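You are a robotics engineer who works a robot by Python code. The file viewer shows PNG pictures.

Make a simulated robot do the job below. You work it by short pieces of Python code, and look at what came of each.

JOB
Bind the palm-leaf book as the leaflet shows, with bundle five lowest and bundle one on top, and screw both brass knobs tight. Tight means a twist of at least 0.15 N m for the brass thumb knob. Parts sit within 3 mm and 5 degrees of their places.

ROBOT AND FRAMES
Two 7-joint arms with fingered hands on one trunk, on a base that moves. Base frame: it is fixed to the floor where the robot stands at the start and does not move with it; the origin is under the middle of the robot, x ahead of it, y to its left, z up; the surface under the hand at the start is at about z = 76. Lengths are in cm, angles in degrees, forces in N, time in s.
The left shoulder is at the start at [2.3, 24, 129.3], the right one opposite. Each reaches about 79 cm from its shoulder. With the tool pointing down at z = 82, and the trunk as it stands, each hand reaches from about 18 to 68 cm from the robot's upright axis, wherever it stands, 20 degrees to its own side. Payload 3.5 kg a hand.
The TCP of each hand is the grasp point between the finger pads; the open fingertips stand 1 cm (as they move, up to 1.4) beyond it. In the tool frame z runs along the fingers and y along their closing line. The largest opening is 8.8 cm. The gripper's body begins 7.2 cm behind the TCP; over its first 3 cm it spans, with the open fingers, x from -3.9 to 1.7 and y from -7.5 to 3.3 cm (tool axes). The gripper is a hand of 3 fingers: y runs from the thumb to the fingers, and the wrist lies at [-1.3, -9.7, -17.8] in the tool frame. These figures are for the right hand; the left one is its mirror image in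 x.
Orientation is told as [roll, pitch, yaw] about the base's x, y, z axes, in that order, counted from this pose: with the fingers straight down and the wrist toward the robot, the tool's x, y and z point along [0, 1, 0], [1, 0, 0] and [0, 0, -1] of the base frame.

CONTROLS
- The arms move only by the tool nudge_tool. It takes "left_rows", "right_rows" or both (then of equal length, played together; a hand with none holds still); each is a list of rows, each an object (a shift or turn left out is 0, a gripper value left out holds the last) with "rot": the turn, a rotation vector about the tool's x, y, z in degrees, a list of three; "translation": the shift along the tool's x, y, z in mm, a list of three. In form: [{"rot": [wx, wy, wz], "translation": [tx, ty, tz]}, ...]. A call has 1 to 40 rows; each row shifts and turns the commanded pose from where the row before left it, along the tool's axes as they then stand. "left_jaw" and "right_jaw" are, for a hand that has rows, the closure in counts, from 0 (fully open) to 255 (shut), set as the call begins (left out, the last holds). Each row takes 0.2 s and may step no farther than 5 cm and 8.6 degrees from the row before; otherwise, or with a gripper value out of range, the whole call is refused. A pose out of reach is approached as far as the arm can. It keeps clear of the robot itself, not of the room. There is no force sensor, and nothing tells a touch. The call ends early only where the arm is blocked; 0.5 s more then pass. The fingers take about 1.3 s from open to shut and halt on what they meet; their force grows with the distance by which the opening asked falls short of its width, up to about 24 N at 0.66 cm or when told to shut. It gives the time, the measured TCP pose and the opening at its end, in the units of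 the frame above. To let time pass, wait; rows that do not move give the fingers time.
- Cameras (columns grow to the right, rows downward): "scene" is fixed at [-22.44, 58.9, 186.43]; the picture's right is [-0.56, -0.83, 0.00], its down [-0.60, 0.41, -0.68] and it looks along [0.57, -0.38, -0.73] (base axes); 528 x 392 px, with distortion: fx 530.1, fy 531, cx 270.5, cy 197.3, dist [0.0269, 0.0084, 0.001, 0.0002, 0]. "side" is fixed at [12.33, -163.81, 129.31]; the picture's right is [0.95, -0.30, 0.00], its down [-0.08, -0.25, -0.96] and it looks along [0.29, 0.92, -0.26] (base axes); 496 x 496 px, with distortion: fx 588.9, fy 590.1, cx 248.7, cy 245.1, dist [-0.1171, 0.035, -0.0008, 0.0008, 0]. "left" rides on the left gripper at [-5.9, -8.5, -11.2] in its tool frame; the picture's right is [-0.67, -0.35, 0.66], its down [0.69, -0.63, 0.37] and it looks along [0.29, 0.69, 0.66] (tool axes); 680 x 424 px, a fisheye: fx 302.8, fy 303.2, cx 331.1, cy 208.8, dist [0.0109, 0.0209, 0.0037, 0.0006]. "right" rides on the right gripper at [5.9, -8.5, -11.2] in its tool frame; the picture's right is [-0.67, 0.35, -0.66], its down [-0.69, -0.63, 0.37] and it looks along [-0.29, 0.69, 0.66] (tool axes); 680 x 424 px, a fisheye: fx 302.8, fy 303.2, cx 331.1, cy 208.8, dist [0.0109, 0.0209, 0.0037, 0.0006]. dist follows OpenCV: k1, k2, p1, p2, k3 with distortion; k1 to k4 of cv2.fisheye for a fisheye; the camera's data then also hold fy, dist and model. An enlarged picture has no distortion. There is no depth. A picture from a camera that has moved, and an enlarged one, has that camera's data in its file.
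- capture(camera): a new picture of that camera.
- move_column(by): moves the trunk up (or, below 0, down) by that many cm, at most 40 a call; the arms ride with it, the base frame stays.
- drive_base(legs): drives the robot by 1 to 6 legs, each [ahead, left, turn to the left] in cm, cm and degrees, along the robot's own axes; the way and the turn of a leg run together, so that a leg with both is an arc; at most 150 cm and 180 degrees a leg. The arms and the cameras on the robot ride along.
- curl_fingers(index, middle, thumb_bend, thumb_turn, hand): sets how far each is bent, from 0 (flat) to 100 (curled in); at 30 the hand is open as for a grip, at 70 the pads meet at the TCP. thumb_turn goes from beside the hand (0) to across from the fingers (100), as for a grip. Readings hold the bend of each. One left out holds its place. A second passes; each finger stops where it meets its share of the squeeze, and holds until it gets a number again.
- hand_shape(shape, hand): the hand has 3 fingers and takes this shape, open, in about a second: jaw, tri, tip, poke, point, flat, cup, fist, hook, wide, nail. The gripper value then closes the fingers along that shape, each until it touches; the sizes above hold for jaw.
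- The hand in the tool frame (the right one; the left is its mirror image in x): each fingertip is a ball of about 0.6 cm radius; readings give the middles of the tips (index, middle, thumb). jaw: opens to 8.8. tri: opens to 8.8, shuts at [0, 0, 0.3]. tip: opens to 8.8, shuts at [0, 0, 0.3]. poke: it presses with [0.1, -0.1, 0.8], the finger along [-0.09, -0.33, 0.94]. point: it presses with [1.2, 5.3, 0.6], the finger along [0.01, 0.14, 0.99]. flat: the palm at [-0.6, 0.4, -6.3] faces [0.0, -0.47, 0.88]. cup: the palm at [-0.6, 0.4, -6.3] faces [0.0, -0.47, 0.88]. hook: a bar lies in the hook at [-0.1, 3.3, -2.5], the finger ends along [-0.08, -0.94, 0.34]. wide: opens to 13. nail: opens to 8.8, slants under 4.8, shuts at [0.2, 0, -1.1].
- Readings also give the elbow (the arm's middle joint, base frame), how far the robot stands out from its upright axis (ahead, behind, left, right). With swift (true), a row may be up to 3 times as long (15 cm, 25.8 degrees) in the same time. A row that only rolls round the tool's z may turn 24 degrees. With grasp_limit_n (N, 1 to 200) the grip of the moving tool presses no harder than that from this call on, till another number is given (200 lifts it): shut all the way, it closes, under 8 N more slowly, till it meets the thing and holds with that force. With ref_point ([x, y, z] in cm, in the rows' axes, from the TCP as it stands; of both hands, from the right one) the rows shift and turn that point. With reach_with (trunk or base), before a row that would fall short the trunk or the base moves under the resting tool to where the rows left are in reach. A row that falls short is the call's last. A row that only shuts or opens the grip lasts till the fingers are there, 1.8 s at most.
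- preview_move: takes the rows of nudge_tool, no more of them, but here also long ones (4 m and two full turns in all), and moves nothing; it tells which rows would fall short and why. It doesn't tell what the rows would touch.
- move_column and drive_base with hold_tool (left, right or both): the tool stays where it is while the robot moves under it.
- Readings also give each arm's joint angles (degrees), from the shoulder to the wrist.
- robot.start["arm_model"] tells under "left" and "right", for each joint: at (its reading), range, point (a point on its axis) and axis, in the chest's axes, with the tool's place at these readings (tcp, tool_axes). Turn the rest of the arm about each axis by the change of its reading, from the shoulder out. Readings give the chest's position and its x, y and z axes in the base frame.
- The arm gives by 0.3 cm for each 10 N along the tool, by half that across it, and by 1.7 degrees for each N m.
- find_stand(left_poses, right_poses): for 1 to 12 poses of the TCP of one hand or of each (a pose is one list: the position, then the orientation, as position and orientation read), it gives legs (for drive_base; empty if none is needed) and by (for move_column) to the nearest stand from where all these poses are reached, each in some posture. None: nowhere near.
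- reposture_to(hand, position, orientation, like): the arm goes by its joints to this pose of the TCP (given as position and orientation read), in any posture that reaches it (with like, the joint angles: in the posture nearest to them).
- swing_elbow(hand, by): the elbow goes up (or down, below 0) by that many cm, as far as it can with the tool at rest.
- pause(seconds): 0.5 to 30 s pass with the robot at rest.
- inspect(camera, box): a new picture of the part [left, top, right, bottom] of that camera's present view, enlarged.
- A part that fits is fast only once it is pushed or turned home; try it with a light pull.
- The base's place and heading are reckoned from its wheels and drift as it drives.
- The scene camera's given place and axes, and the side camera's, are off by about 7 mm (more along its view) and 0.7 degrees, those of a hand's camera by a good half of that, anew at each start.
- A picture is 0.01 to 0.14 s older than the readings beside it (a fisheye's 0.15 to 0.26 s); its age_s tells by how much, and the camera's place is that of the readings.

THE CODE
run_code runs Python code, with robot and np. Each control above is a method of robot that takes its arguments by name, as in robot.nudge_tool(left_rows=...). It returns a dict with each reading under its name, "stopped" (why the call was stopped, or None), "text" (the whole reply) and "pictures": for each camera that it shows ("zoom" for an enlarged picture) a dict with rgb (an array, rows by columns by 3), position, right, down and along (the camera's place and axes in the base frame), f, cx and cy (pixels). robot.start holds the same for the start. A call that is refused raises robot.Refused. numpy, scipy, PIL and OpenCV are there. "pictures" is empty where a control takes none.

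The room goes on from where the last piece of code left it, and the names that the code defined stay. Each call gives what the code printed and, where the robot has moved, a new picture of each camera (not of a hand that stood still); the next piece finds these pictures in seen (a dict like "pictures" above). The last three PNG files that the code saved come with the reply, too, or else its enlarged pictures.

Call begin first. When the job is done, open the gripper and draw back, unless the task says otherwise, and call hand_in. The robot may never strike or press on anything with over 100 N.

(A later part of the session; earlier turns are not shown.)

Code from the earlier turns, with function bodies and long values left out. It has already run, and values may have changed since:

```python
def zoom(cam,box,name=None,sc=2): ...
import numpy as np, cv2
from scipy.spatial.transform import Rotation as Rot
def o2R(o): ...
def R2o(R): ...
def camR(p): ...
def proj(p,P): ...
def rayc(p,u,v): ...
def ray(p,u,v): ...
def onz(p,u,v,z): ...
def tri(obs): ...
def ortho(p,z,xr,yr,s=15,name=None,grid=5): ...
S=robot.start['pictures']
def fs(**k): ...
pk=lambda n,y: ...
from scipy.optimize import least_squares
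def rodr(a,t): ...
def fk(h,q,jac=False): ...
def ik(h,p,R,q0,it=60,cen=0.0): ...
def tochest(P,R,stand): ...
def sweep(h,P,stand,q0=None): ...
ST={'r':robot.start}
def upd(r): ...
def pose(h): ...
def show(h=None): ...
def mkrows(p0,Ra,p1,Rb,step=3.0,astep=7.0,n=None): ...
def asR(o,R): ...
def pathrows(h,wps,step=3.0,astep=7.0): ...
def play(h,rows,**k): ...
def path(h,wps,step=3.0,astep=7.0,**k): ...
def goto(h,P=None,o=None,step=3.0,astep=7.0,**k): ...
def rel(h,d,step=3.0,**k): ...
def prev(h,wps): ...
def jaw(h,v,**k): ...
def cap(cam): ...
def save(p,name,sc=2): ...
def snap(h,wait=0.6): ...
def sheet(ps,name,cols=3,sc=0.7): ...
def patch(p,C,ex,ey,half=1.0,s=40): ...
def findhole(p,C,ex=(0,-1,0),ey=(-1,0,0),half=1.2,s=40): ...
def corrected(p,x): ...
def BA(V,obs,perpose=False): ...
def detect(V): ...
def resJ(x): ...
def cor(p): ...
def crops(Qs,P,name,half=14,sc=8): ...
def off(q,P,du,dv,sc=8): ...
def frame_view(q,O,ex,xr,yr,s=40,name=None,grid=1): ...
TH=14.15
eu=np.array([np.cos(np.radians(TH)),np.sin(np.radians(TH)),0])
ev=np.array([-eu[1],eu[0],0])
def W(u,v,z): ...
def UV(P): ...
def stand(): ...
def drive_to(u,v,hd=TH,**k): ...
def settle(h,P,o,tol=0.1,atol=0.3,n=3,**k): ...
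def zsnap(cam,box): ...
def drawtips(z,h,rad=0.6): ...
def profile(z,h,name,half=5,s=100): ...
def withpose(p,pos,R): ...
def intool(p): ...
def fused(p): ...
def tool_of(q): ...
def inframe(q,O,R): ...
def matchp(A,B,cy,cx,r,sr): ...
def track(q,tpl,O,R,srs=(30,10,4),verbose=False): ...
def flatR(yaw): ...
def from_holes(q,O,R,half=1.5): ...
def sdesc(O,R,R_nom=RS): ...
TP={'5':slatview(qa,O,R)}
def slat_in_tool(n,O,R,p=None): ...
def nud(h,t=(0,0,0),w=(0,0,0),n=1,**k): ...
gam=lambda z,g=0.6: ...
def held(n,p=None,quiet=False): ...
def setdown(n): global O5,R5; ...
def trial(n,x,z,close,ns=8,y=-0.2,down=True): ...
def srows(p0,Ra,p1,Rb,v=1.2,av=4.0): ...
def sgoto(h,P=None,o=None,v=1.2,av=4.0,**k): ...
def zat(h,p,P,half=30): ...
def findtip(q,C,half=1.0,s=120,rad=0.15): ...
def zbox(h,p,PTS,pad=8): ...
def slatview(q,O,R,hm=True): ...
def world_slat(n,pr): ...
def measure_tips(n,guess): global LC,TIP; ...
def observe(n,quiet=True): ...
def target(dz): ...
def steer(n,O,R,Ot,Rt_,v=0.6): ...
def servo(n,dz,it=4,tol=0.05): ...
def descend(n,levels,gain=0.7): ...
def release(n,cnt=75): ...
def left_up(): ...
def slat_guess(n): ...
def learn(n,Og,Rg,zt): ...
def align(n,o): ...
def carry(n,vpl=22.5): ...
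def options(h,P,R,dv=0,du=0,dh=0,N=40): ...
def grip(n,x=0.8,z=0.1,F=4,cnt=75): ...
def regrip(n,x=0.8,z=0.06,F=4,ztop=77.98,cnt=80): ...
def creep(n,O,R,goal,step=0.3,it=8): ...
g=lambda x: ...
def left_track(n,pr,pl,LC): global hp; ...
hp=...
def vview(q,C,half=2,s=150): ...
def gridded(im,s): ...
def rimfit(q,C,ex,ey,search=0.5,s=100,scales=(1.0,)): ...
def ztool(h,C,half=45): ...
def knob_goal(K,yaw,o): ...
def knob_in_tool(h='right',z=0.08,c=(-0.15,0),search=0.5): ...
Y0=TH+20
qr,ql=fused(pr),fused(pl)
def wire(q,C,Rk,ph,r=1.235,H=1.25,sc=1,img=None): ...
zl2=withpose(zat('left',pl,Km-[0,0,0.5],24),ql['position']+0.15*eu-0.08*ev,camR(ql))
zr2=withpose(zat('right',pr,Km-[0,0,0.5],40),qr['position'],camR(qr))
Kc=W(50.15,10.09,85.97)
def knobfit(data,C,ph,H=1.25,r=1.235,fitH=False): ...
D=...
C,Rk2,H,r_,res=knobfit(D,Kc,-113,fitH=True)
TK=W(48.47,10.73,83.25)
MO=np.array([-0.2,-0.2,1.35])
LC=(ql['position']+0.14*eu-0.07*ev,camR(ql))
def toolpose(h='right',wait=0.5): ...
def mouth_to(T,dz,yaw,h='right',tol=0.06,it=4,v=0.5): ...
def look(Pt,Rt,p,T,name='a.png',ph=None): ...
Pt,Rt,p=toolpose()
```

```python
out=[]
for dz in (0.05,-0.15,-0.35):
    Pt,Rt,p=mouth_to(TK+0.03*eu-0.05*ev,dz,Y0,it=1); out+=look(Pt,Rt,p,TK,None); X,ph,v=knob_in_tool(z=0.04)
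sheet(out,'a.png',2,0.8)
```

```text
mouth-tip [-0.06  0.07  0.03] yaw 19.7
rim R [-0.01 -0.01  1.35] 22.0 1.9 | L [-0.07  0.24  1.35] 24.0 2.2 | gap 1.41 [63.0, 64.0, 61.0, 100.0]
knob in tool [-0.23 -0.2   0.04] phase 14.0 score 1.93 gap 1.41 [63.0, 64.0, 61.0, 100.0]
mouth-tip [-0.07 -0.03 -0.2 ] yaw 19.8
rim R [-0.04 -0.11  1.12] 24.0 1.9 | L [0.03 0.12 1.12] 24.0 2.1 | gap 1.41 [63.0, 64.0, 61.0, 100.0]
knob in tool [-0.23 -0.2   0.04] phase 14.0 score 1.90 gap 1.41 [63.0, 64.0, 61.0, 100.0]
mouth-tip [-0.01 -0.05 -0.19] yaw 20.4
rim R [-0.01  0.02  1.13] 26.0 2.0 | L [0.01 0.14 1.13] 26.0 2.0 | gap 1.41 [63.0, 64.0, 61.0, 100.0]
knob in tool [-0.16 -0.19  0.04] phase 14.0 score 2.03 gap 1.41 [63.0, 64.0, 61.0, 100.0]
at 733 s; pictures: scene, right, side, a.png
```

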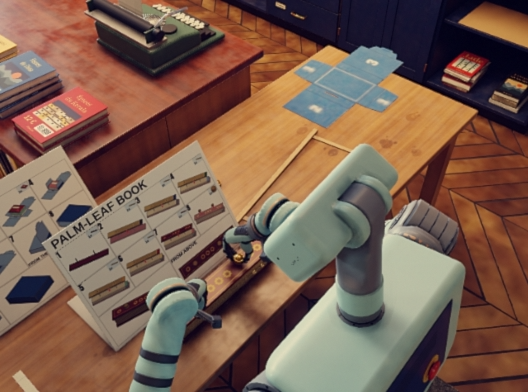

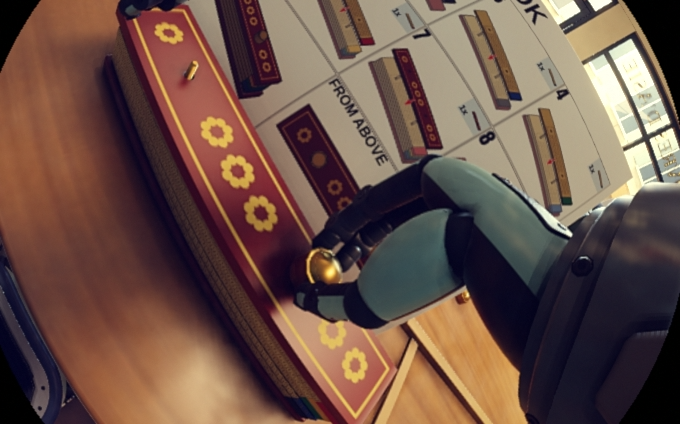

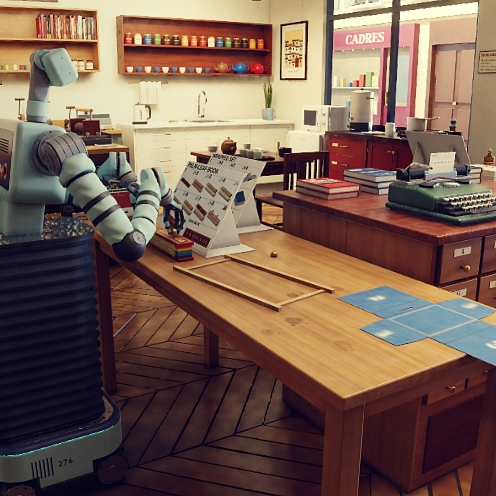

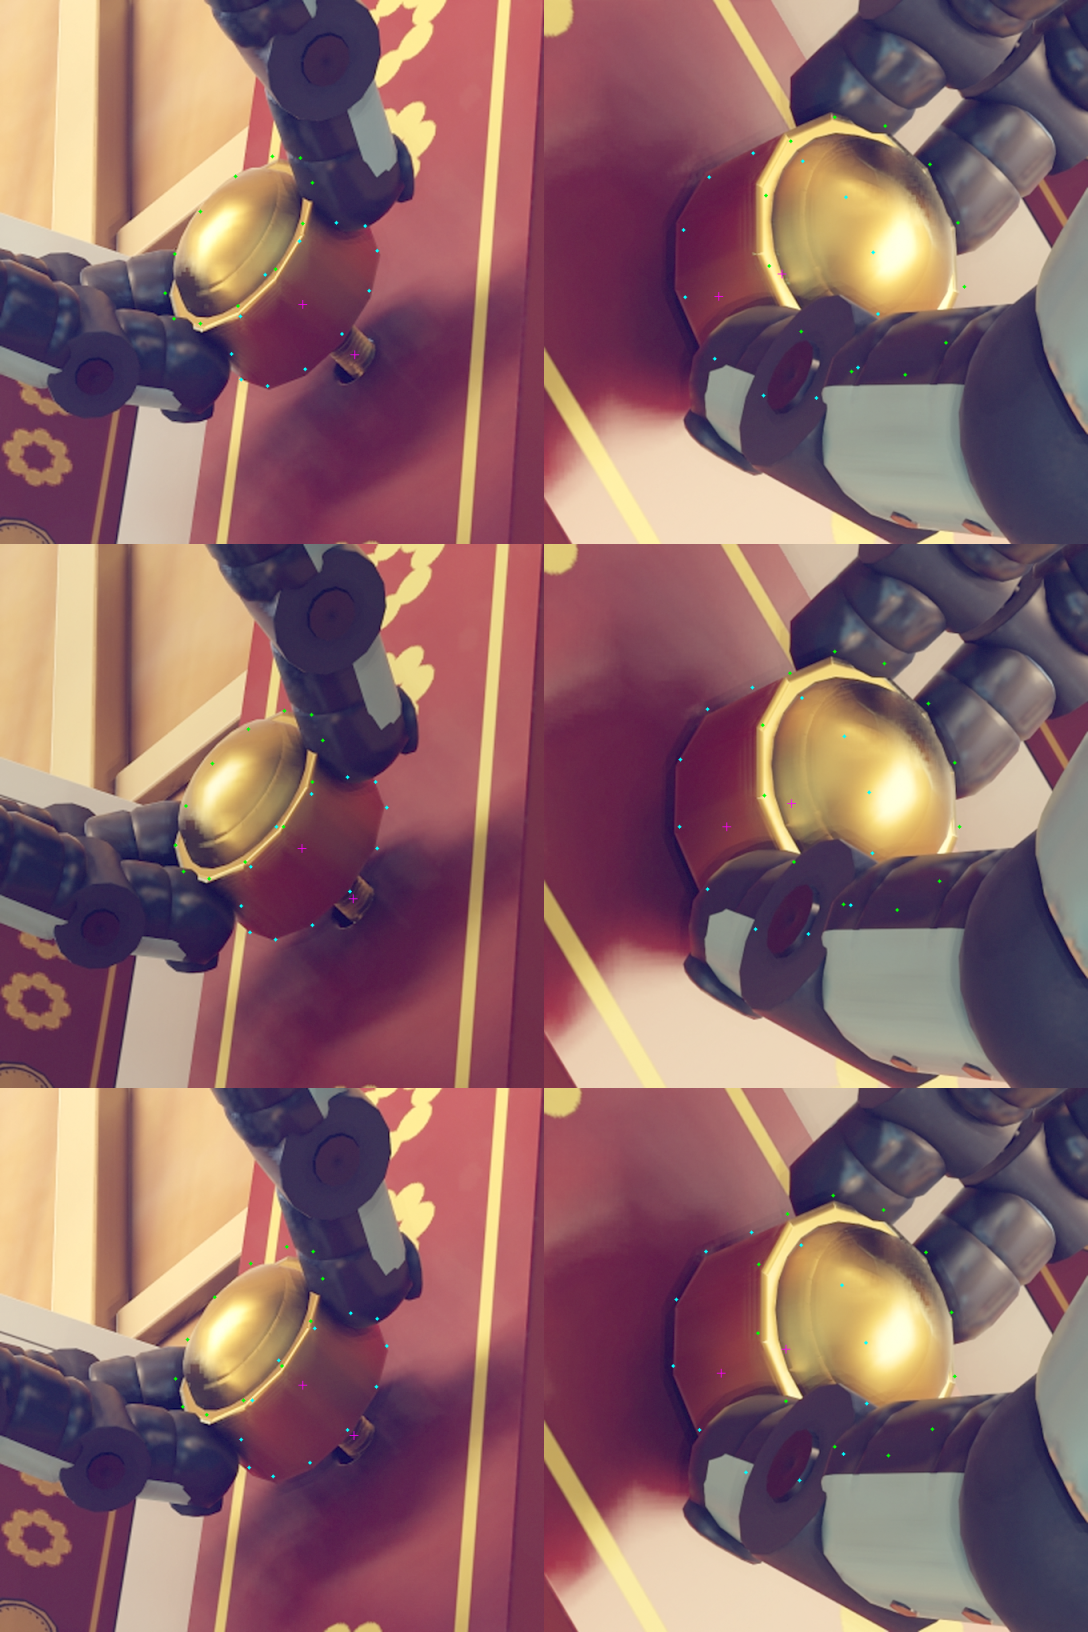

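```python
KH=[1.1]
def kheight(T,cam='left',name=None,show_=True):
    pl=snap(cam,0); C=T+[0,0,KH[0]]; zl=withpose(zat(cam,pl,T+[0,0,0.4],28),*LC)
    X,ph,_,sc,v=rimfit(zl,C,-ev,-eu,0.45); d=X-LC[0]; t=(T-LC[0])[:2]@d[:2]/(d[:2]@d[:2]); Y=LC[0]+t*d
    KH[0]=Y[2]-T[2]
    if show_: print('rim height %.2f side %.2f phase %.0f score %.1f'%(KH[0],np.cross(d[:2],(Y-T)[:2])/np.linalg.norm(d[:2]),ph,sc))
    if name: save(gam(zl),name,1)
    return gam(zl)
def turn(h,deg,ref,dz=0,rate=6,**k):
    n=int(np.ceil(abs(deg)/rate))
    return play(h,[{'rot':[0,0,deg/n],'translation':[0,0,dz*10/n]}]*n,ref_point=[float(ref[0]),float(ref[1]),float(ref[2])],**k)
ims=[kheight(TK)]
nud('right',(0,0,0.15)); Pt,Rt,p=toolpose(); print(UV(Pt+Rt@MO)-UV(TK)); ims.append(kheight(TK)); knob_in_tool(z=0.04)
turn('right',40,MO); Pt,Rt,p=toolpose(); print(UV(Pt+Rt@MO)-UV(TK),R2o(Rt)); ims.append(kheight(TK)); knob_in_tool(z=0.04)
sheet(ims,'a.png',3,0.68); show()
```

```text
rim height 1.07 side 0.09 phase 26 score 2.0
[ 0.05 -0.08 -0.48]
rim height 0.83 side 0.14 phase 24 score 2.1
knob in tool [-0.25 -0.3   0.04] phase 14.0 score 1.87 gap 1.41 [63.0, 65.0, 61.0, 100.0]
[ 0.06 -0.04 -0.49] [ 0.37 -0.02 -5.44]
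rim height 0.88 side 0.05 phase 4 score 1.2
knob in tool [-0.42 -0.34  0.04] phase 8.0 score 1.66 gap 1.46 [65.0, 65.0, 61.0, 100.0]
left [36.04, 37.57, 86.45] [-0.1, 0.0, -41.0] gap 0.84 q [37.5, 25.3, -33.0, 126.8, 75.4, -109.7, 44.6] elb [13.06, 62.75, 89.06]
right [44.66, 22.43, 84.14] [0.5, 0.0, -5.4] gap 1.46 q [25.3, 9.8, -24.1, 126.1, 43.0, -144.3, 101.7] elb [22.13, 3.2, 84.21]
at 736 s; pictures: scene, right, side, a.png
```

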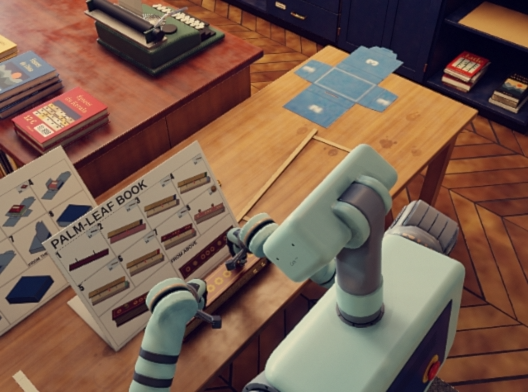

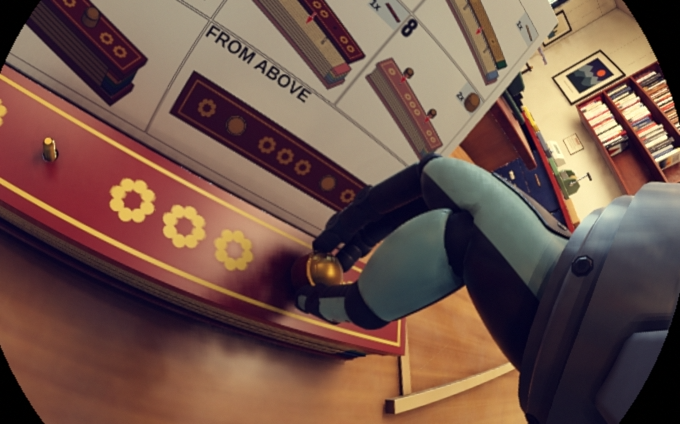

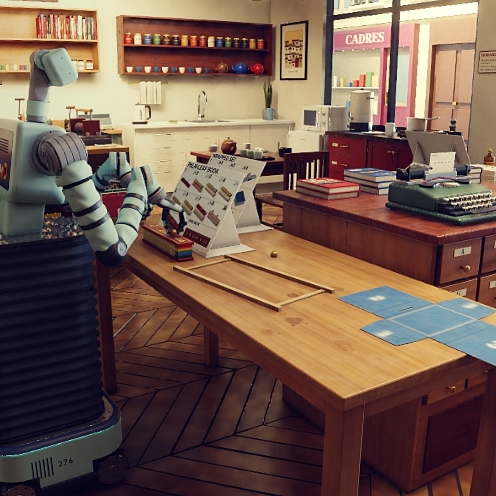

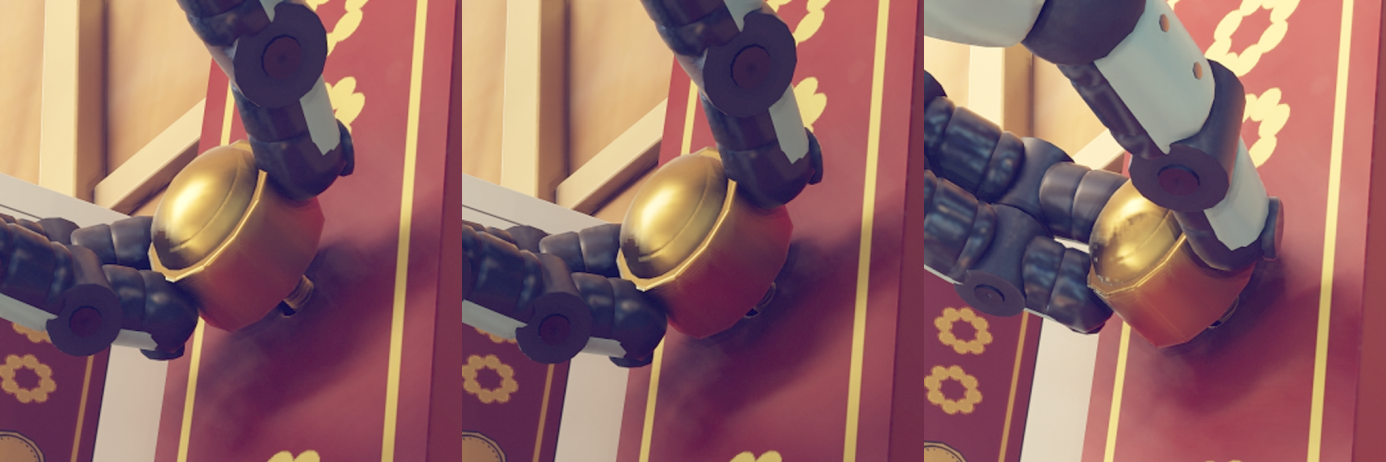

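```python
ims=[]
nud('right',(-0.12,-0.08,0.0)); Pt,Rt,p=toolpose(); print(UV(Pt+Rt@MO)-UV(TK)); ims.append(kheight(TK)); knob_in_tool(z=0.04)
for i in range(2):
    nud('right',(0,0,0.13)); Pt,Rt,p=toolpose(); print(UV(Pt+Rt@MO)-UV(TK)); ims.append(kheight(TK)); X,ph,v=knob_in_tool(z=0.04)
sheet(ims,'a.png',3,0.68); save(v,'b.png',1.5)
```

```text
[ 0.02 -0.09 -0.51]
rim height 0.90 side 0.01 phase 8 score 1.3
knob in tool [-0.14 -0.2   0.04] phase 18.0 score 1.87 gap 1.42 [63.0, 64.0, 61.0, 100.0]
[-0.01 -0.03 -0.65]
rim height 0.70 side -0.01 phase 4 score 1.2
knob in tool [-0.36 -0.3   0.04] phase 10.0 score 1.69 gap 1.42 [63.0, 64.0, 61.0, 100.0]
[-0.07  0.01 -0.81]
rim height 0.59 side -0.20 phase 10 score 1.1
knob in tool [-0.32 -0.32  0.04] phase 8.0 score 1.91 gap 1.42 [63.0, 64.0, 61.0, 100.0]
at 740 s; pictures: scene, right, side, a.png, b.png
```

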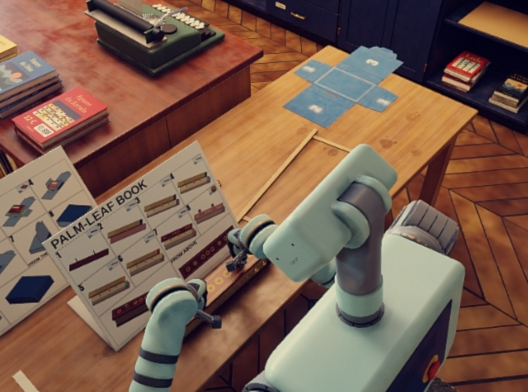

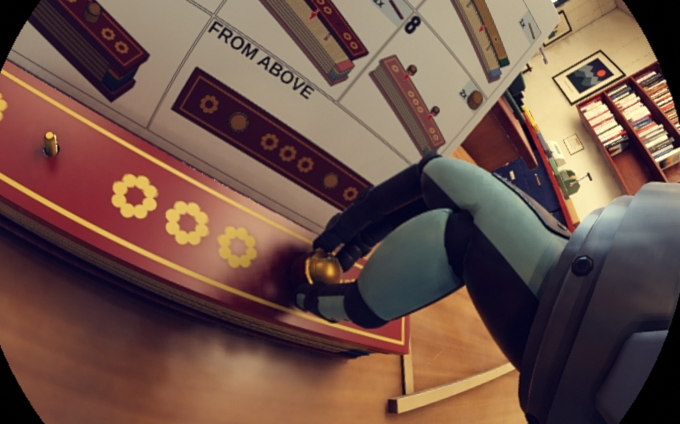

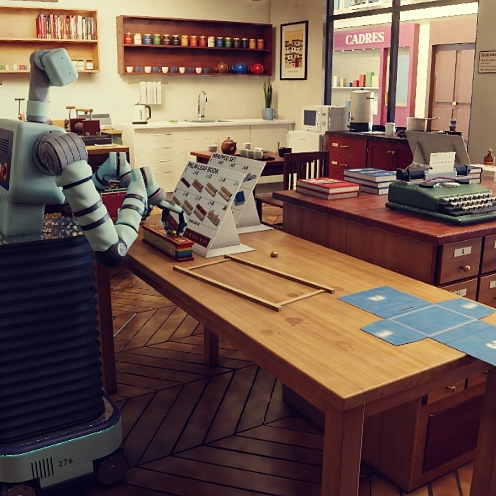

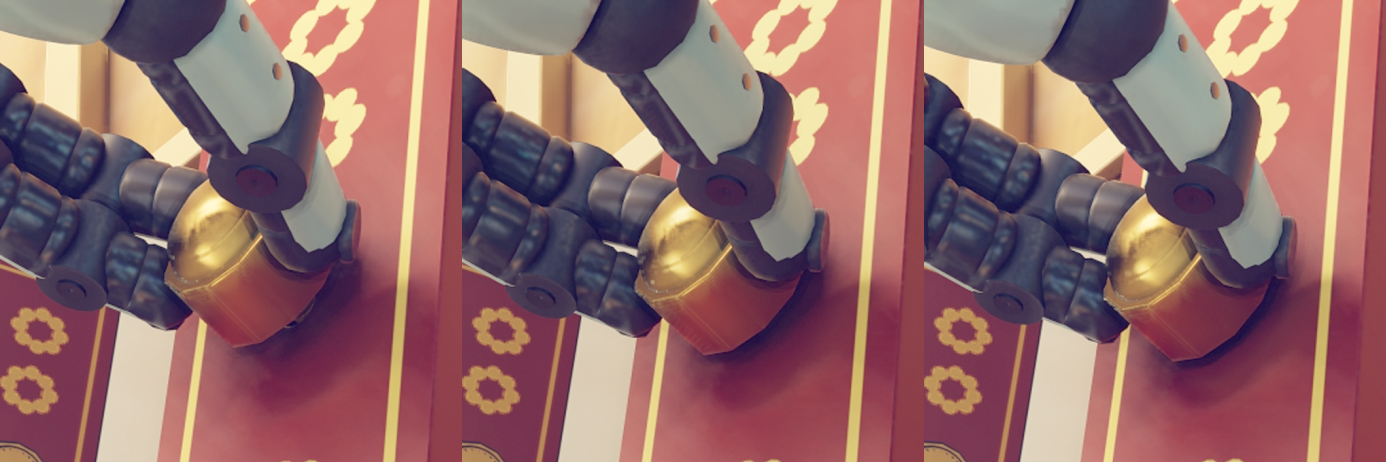

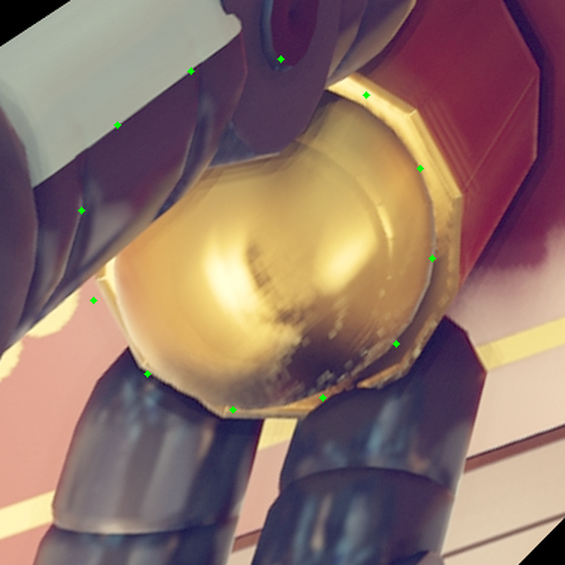

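```python
def kview(h='right'):
    C=np.array([-0.2,-0.2,0.6]) if h=='right' else np.array([0.2,-0.2,0.6]); return gam(ztool(h,C,42))
A=[kview()];B=[kheight(TK,show_=False)]
for i in range(2):
    nud('right',(0,0,0.12)); Pt,Rt,p=toolpose(); print(UV(Pt+Rt@MO)-UV(TK)); B.append(kheight(TK)); A.append(kview())
sheet(A+B,'a.png',3,0.68)
```

```text
[-0.07  0.02 -0.84]
rim height 0.61 side -0.18 phase 6 score 1.2
[-0.05 -0.03 -0.98]
rim height 0.46 side 0.02 phase 4 score 1.2
at 741 s; pictures: scene, side, a.png
```

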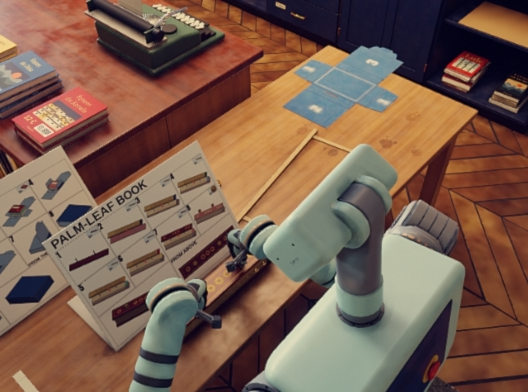

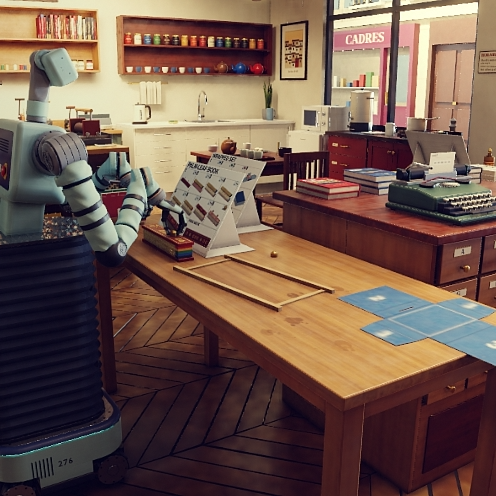

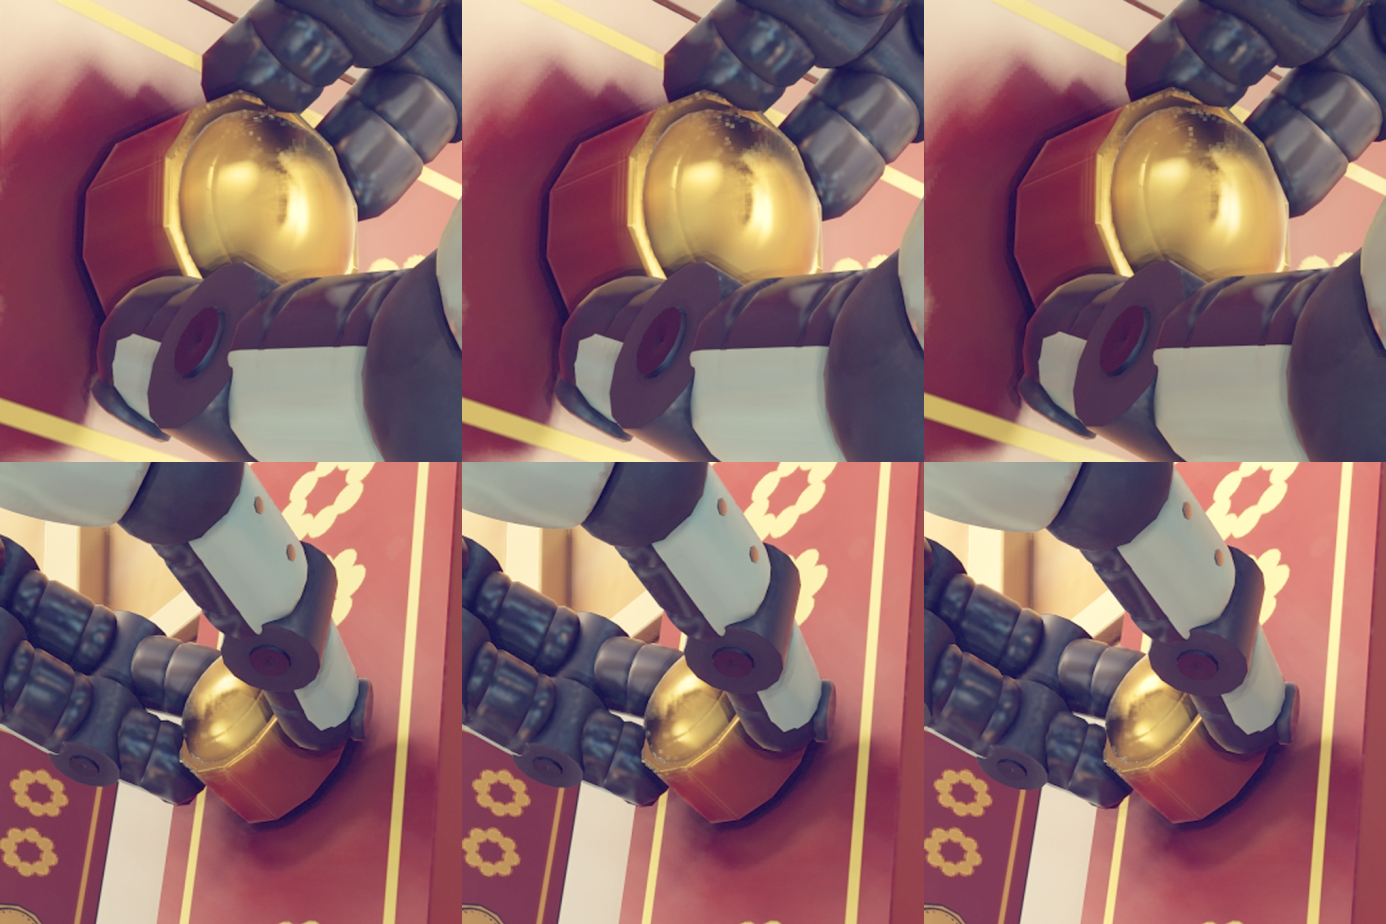

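```python
def hand_at(h,T,rim,yaw,o,tol=0.07,it=3,v=1.0,av=12):
    """put the tool so that the rim centre (T + rim in z) lies at o in the tool frame"""
    R1=o2R([0,0,yaw]); P1=T+[0,0,rim]-R1@np.array(o)
    for i in range(it):
        Pt,Rt,p=toolpose(h,0.5 if i else 0); ea=np.degrees(Rot.from_matrix(R1@Rt.T).as_rotvec())
        if np.linalg.norm(Pt-P1)<tol and np.abs(ea).max()<0.7: break
        play(h,srows(Pt,Rt,P1,R1,v,min(av,8)))
KO=np.array([-0.2,-0.2,0.06])
def lzoom(T): return gam(zsnap('left',LBOX))
uv=proj(withpose(dict(S['left'],hand='left'),*LC),TK+[0,0,0.0])[0]; LBOX=[uv[0]-26,uv[1]-26,uv[0]+26,uv[1]+26]
jaw('right',148); nud('right',(0,0,-0.15))
hand_at('right',TK,0.52,TH+20,KO); L0=lzoom(TK); kheight(TK)
hand_at('right',TK,0.52,TH+130,KO); show('right')
jaw('right',255,grasp_limit_n=8); A0=kview(); nud('right',(0,0,0.08))
turn('right',75,KO,dz=0.02); Pt,Rt,p=toolpose(); print(UV(Pt+Rt@KO)-UV(TK),R2o(Rt)); A1=kview()
turn('right',75,KO,dz=0.02); Pt,Rt,p=toolpose(); print(UV(Pt+Rt@KO)-UV(TK),R2o(Rt)); A2=kview(); show('right')
jaw('right',148); hand_at('right',TK,0.52,TH+20,KO); L1=lzoom(TK); kheight(TK)
sheet([A0,A1,A2,L0,L1],'a.png',3,0.68)
```

```text
rim height 0.38 side 0.03 phase 6 score 2.0
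right [44.2, 22.35, 84.02] [0.0, 0.3, 144.0] gap 3.56 q [50.9, 40.7, -35.0, 93.9, 135.0, -120.6, -36.4] elb [35.8, -5.46, 96.77]
[ 0.06 -0.06  0.68] [-0.07  0.08 69.09]
[ 0.01 -0.01  0.63] [-0.28 -0.08 -6.07]
right [44.61, 22.42, 83.94] [-0.3, -0.1, -6.0] gap 1.6 q [26.7, 11.8, -26.0, 125.6, 46.2, -146.7, 106.7] elb [22.91, 2.32, 84.16]
rim height 0.38 side 0.06 phase 28 score 1.9
at 769 s; pictures: scene, right, side, a.png
```

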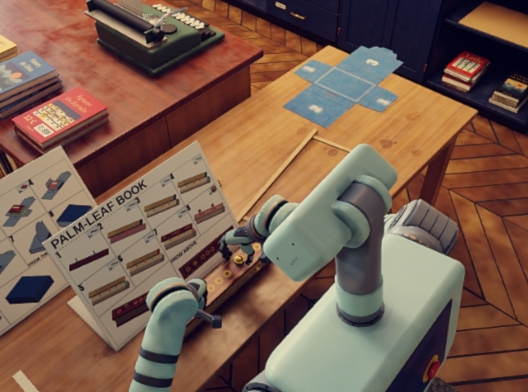

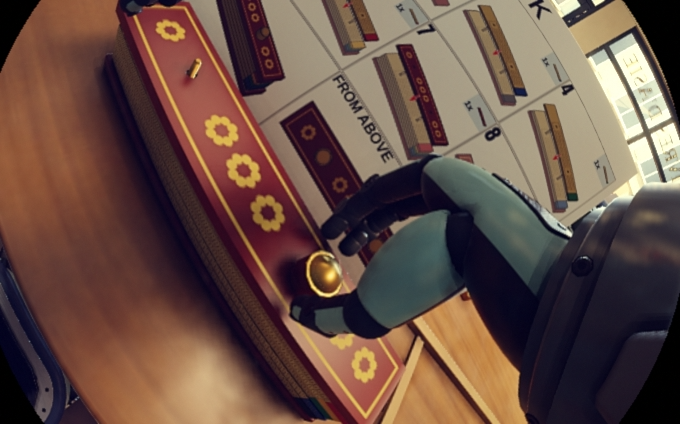

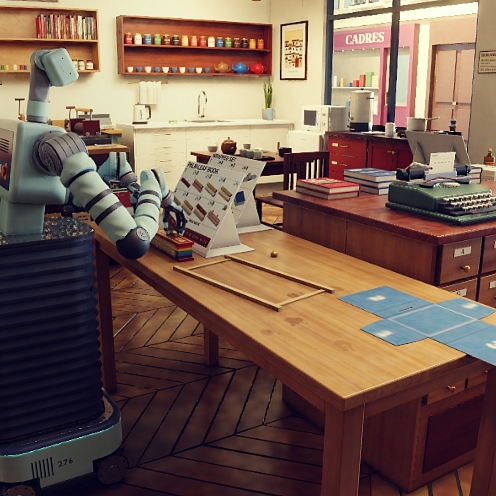

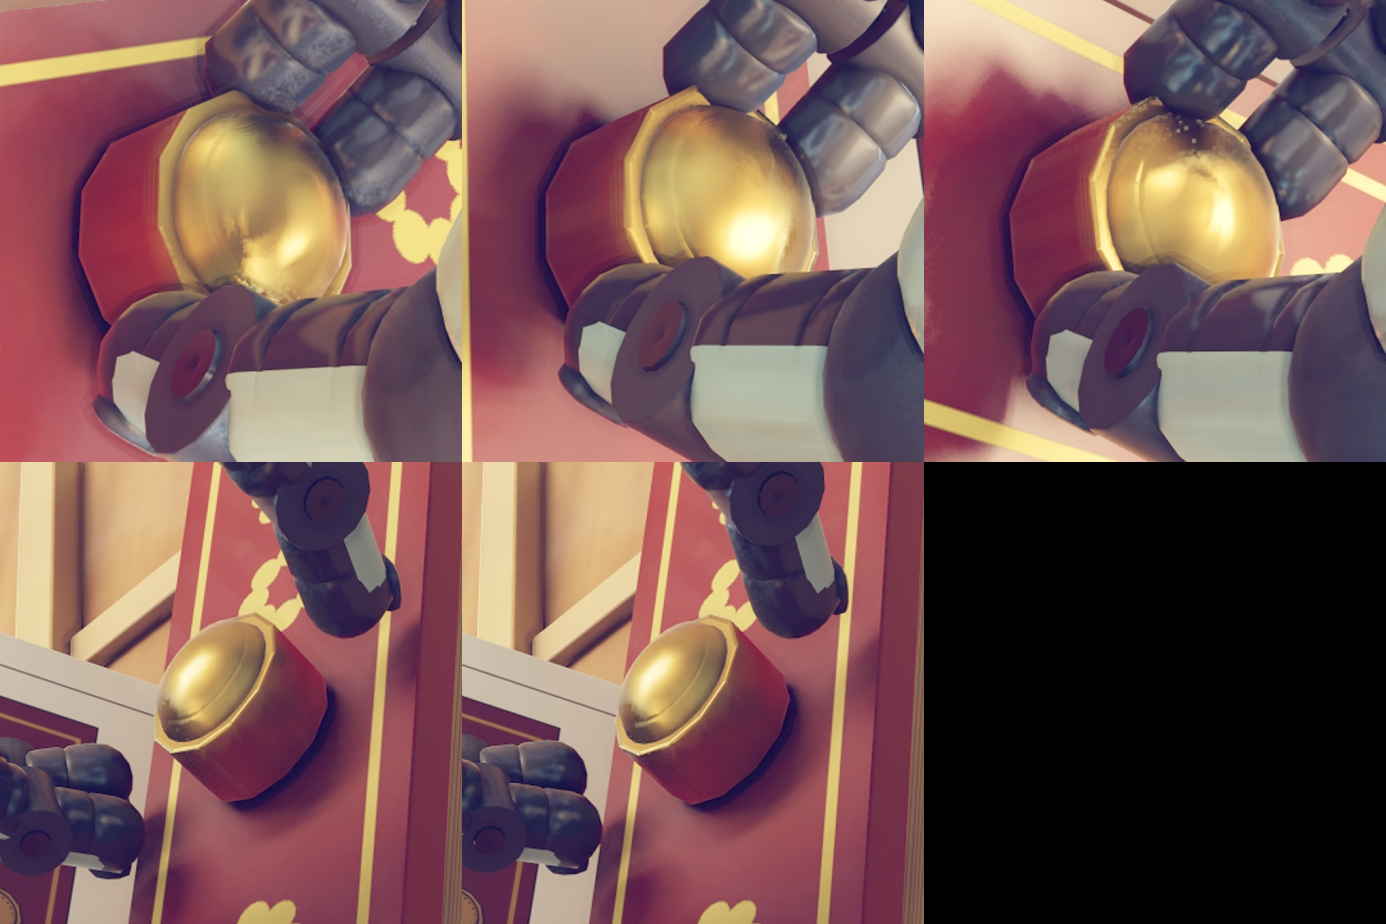

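```python
def shift(A,B,box,sr=25):
    x0,y0,x1,y1=box; a=A.astype(np.float32);b=B.astype(np.float32)
    m=cv2.matchTemplate(b[y0-sr:y1+sr,x0-sr:x1+sr],a[y0:y1,x0:x1],cv2.TM_CCOEFF_NORMED); _,mx,_,(j,i)=cv2.minMaxLoc(m)
    if 0<i<2*sr and 0<j<2*sr:
        return np.array([j-sr+0.5*(m[i,j-1]-m[i,j+1])/(m[i,j-1]-2*m[i,j]+m[i,j+1]),i-sr+0.5*(m[i-1,j]-m[i+1,j])/(m[i-1,j]-2*m[i,j]+m[i+1,j]),mx])
    return np.array([j-sr,i-sr,mx])
def report(L): 
    k=shift(L0,L,(250,240,380,380)); c=shift(L0,L,(360,615,560,650)); print('knob px',k,'cover px',c,'rel',(k-c)[:2])
def stroke(h,T,rim,y0,y1,F=8,o=None,press=0.06):
    o=KO if o is None else o
    hand_at(h,T,rim,y0,o); jaw(h,255,grasp_limit_n=F); upd(robot.pause(seconds=0.5)); a=kview(h); nud(h,(0,0,press))
    turn(h,y0-y1,o,dz=0.03); Pt,Rt,p=toolpose(h); b=kview(h); print('end of stroke',UV(Pt+Rt@o)-UV(T),R2o(Rt),'gap',ST['r'][h+'_finger_gap'],ST['r'][h+'_bend'])
    jaw(h,148); return a,b
report(L1); out=[]
for i in range(3):
    a,b=stroke('right',TK,0.30,TH+130,TH-20); hand_at('right',TK,0.45,TH+20,KO,it=1); upd(robot.pause(seconds=0.5)); L=lzoom(TK); kheight(TK); report(L); out+=[a,b,L]
sheet(out,'a.png',3,0.6)
```

```text
knob px [-0.85  3.24  0.99] cover px [-2.44  0.3   0.99] rel [1.59 2.94]
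end of stroke [-0.2   0.05  0.25] [ 0.18 -0.   -6.26] gap 1.66 [67.0, 66.0, 59.0, 100.0]
rim height 0.36 side 0.00 phase 16 score 2.1
knob px [ 3.6  -0.31  0.97] cover px [-0.4  -3.85  0.99] rel [4.   3.54]
end of stroke [0.05 0.01 0.26] [ 0.16 -0.2  -6.13] gap 1.74 [67.0, 64.0, 60.0, 100.0]
rim height 0.42 side -0.07 phase 24 score 2.1
knob px [ 5.62 -9.24  0.96] cover px [ -1.69 -12.81   0.99] rel [7.31 3.57]
end of stroke [-0.07  0.06  0.21] [-0.25 -0.11 -5.77] gap 1.5 [68.0, 65.0, 60.0, 100.0]
rim height 0.29 side -0.31 phase 10 score 2.1
knob px [ 25.   -16.     0.95] cover px [ 16.14 -21.23   0.99] rel [8.86 5.23]
at 826 s; pictures: scene, side, a.png
```

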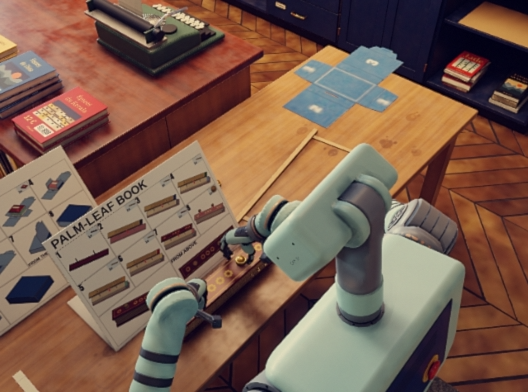

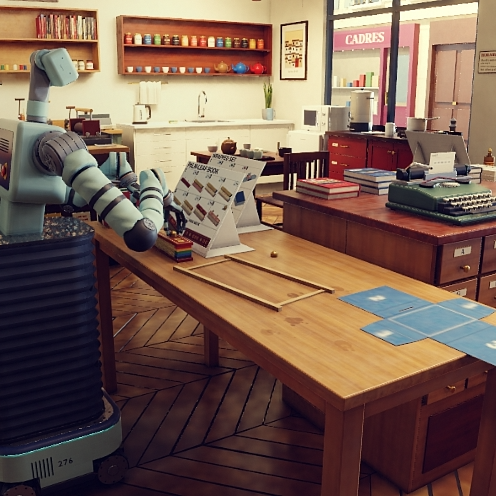

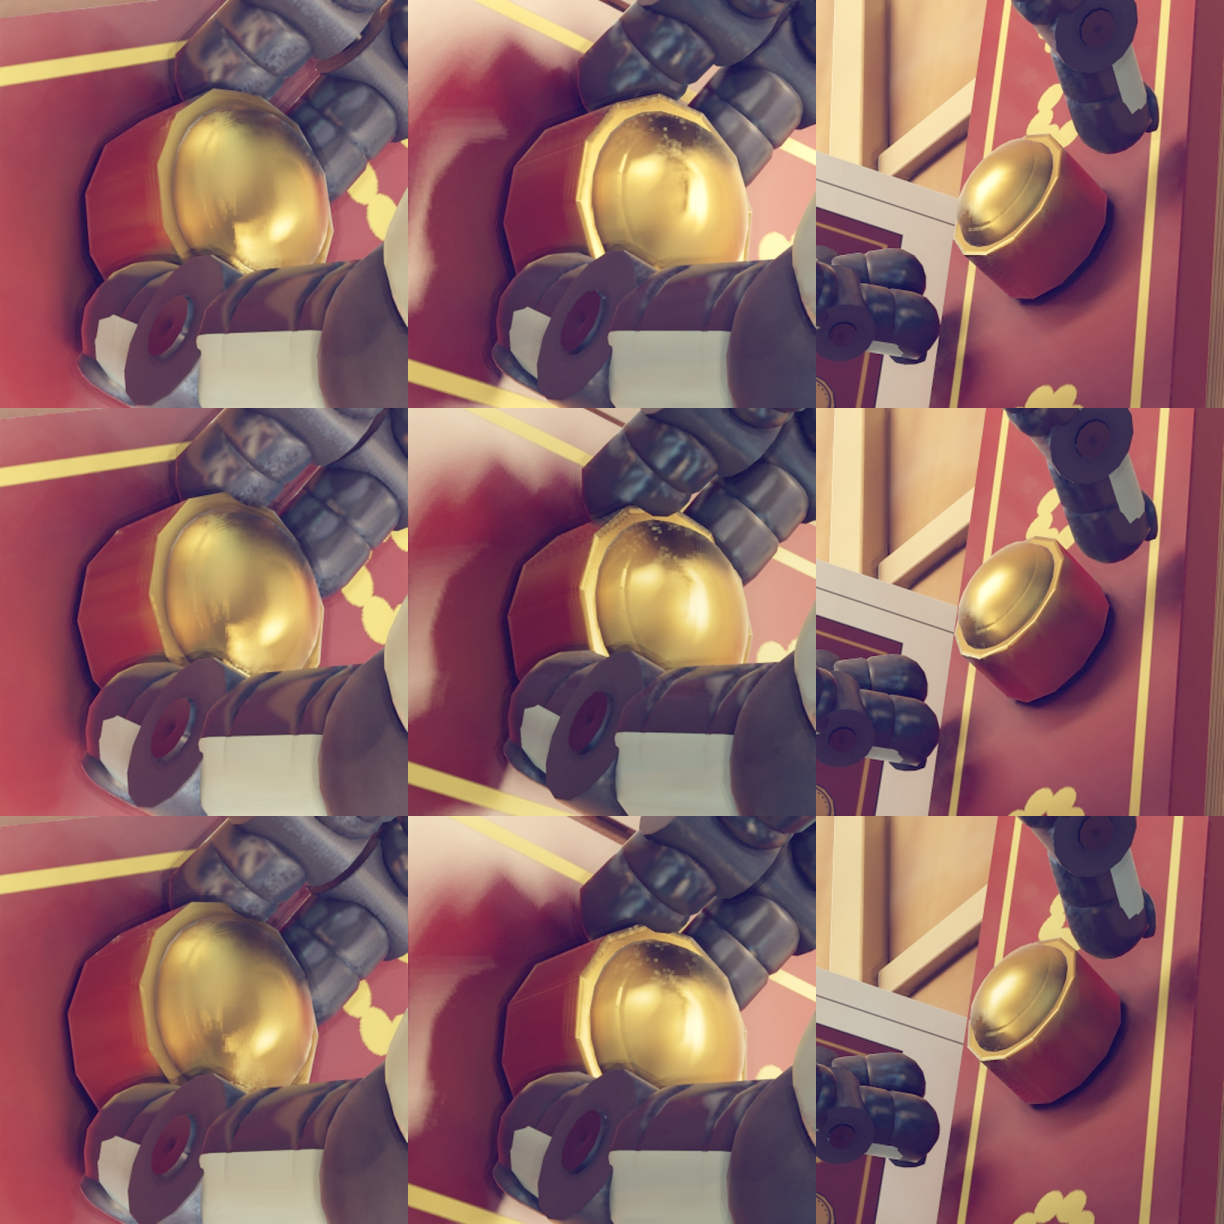

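```python
def cover_pose(h,guess,p=None):
    global hp
    p=p or snap(h); q=fused(p); t=track(q,TP['c'],*guess,srs=(30,10,4)); return t,q
Og,Rg=(W(48.5,17.6,82.15),flatR(TH-90.3))
t,q=cover_pose('right',(Og,Rg)); print(UV(t[0]),Rot.from_matrix(t[1]).as_euler('xyz',degrees=True)-[0,0,TH],t[2],'holes',UV(t[0]-7*t[1][:,0]),UV(t[0]+7*t[1][:,0]))
CP=(t[0],t[1])
t,q=cover_pose('left',CP); print(t and (UV(t[0]),Rot.from_matrix(t[1]).as_euler('xyz',degrees=True)-[0,0,TH],t[2]))
HL=CP[0]-11.2*CP[1][:,0]
jaw('left',255,grasp_limit_n=200)
sgoto('left',[HL[0],HL[1],86.5],TH-55); sgoto('left',[HL[0],HL[1],83.6],TH-55,v=0.8); show('left')
for i in range(3):
    nud('left',(0,0,0.25)); upd(robot.pause(seconds=0.5)); show('left'); print(ST['r']['left_fingertips'])
```

```text
[48.35 17.55 82.19] [ -0.17   0.06 -91.56] (32, 27, 0.187, 3) holes [48.54 24.54 82.2 ] [48.16 10.55 82.18]
None
left [40.19, 39.86, 83.49] [0.1, 0.0, -40.7] gap 0.01 q [36.5, 24.0, -29.4, 116.2, 72.1, -102.0, 31.1] elb [12.92, 62.23, 88.28]
left [40.22, 39.93, 83.4] [0.2, 0.0, -40.7] gap 0.01 q [36.3, 23.9, -29.5, 116.0, 71.8, -101.7, 30.8] elb [12.72, 61.89, 88.75]
[[-0.52, -0.15, 0.16], [1.02, 0.02, 0.21], [0.24, 0.16, -0.01]]
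left [40.24, 39.93, 83.12] [0.2, 0.0, -40.7] gap 0.01 q [36.0, 23.8, -29.6, 115.9, 71.4, -101.2, 30.4] elb [12.56, 62.04, 88.15]
[[-0.52, -0.15, 0.16], [1.02, 0.02, 0.21], [0.24, 0.16, -0.01]]
left [40.25, 39.82, 83.0] [0.2, 0.0, -40.7] gap 0.01 q [35.9, 23.8, -29.7, 115.8, 71.1, -101.0, 30.2] elb [12.51, 61.99, 88.12]
[[-0.52, -0.15, 0.16], [1.02, 0.02, 0.21], [0.24, 0.16, -0.01]]
at 835 s; pictures: scene, left, side
```

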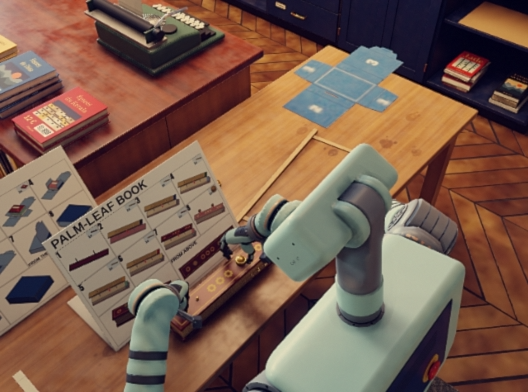

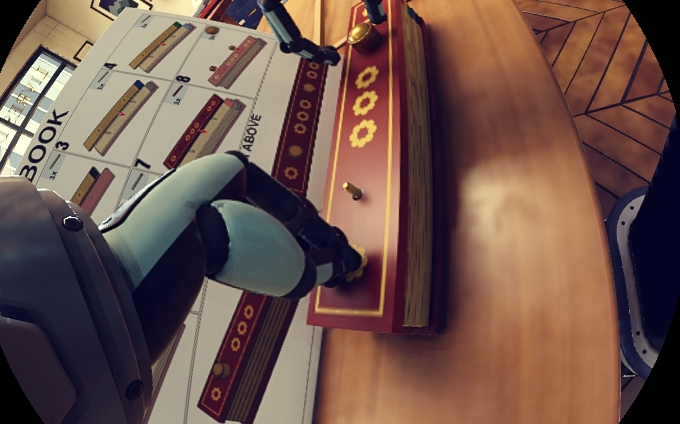

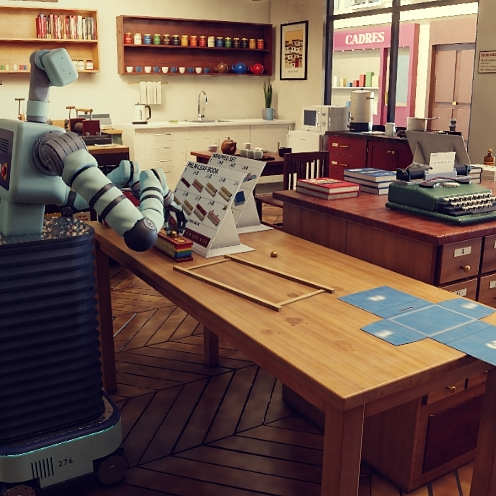

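```python
for i in range(2):
    nud('left',(0,0,0.17)); upd(robot.pause(seconds=0.5)); show('left'); print(ST['r']['left_fingertips'],fused(snap('left',0))['position'])
pr=snap('right',0); P,R=pose('left'); save(gam(zat('right',pr,P,40)),'a.png',1)
pl=snap('left',0); save(gam(zat('left',pl,TK,26)),'b.png',1)
```

```text
left [40.29, 39.79, 83.04] [0.2, -0.1, -40.7] gap 0.01 q [35.9, 23.6, -29.7, 115.5, 70.9, -100.8, 30.0] elb [12.81, 62.05, 88.57]
[[-0.56, -0.21, 0.23], [1.02, 0.02, 0.21], [0.24, 0.16, -0.01]] [29.77 40.83 94.22]
left [40.26, 39.79, 83.01] [0.2, -0.1, -40.7] gap 0.01 q [35.7, 23.7, -29.7, 115.6, 70.8, -100.5, 29.8] elb [12.46, 61.88, 88.43]
[[-0.56, -0.21, 0.23], [1.02, 0.02, 0.21], [0.24, 0.16, -0.01]] [29.73 40.83 94.18]
at 837 s; pictures: scene, side, a.png, b.png
```

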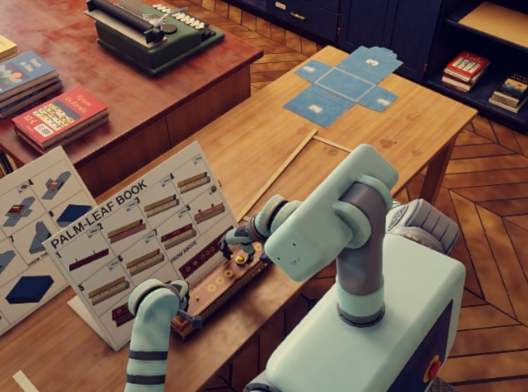

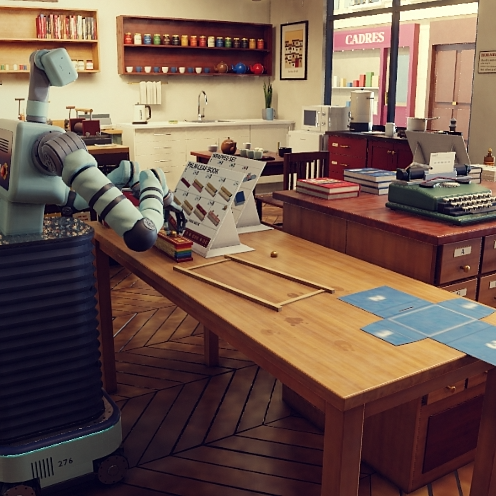

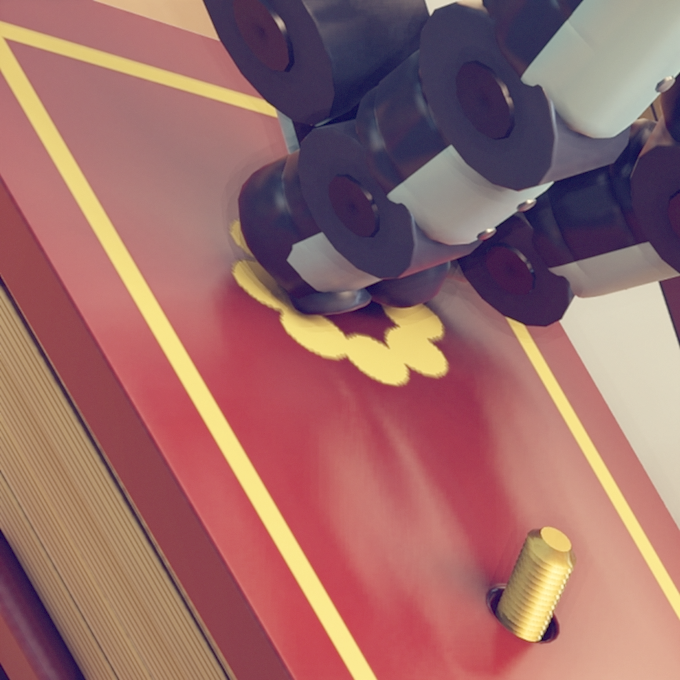

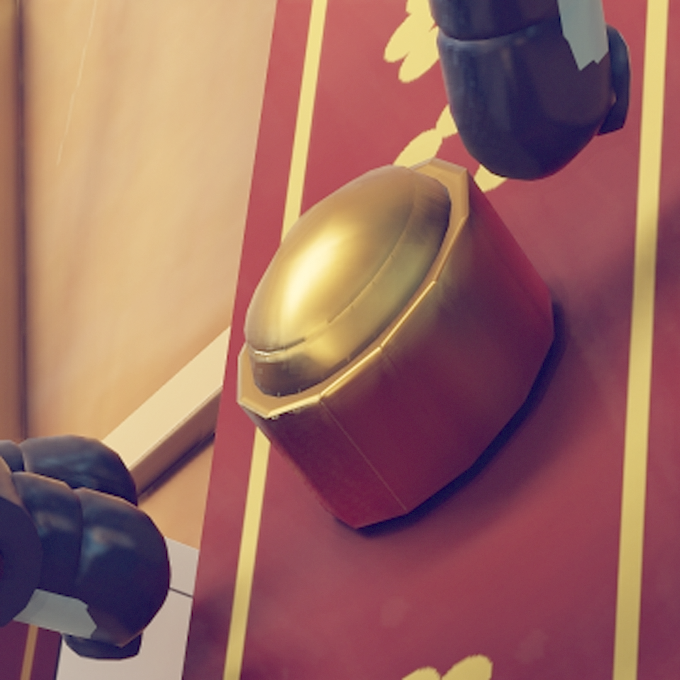

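```python
def rim_world(h,C,search=0.4):
    p=snap(h); q=fused(p); z=withpose(zat(h,p,C,42),q['position'],camR(q)); X,ph,sc,sco,v=rimfit(z,C,-ev,-eu,search); return z,X,ph,sco,v
C=W(48.22,10.58,83.52); ob=[];vs=[]
for y in (20,75,130):
    hand_at('right',C,0.15,TH+y,KO,it=1); z,X,ph,sco,v=rim_world('right',C); ob.append((z,*proj(z,X)[0])); vs.append(v); print(UV(X),ph,sco)
Kc,e=tri(ob); print(UV(Kc),e); sheet(vs,'a.png',3,1)
```

```text
[48.43 10.44 83.52] 12.0 2.7145493030548096
[48.34 10.47 83.52] 14.0 2.3771145343780518
[48.31 10.68 83.52] 10.0 2.1043360233306885
[48.3  10.47 83.65] [0.010619373783885886, 0.07225090655027475, 0.06270889554204873]
at 844 s; pictures: scene, right, side, a.png
```

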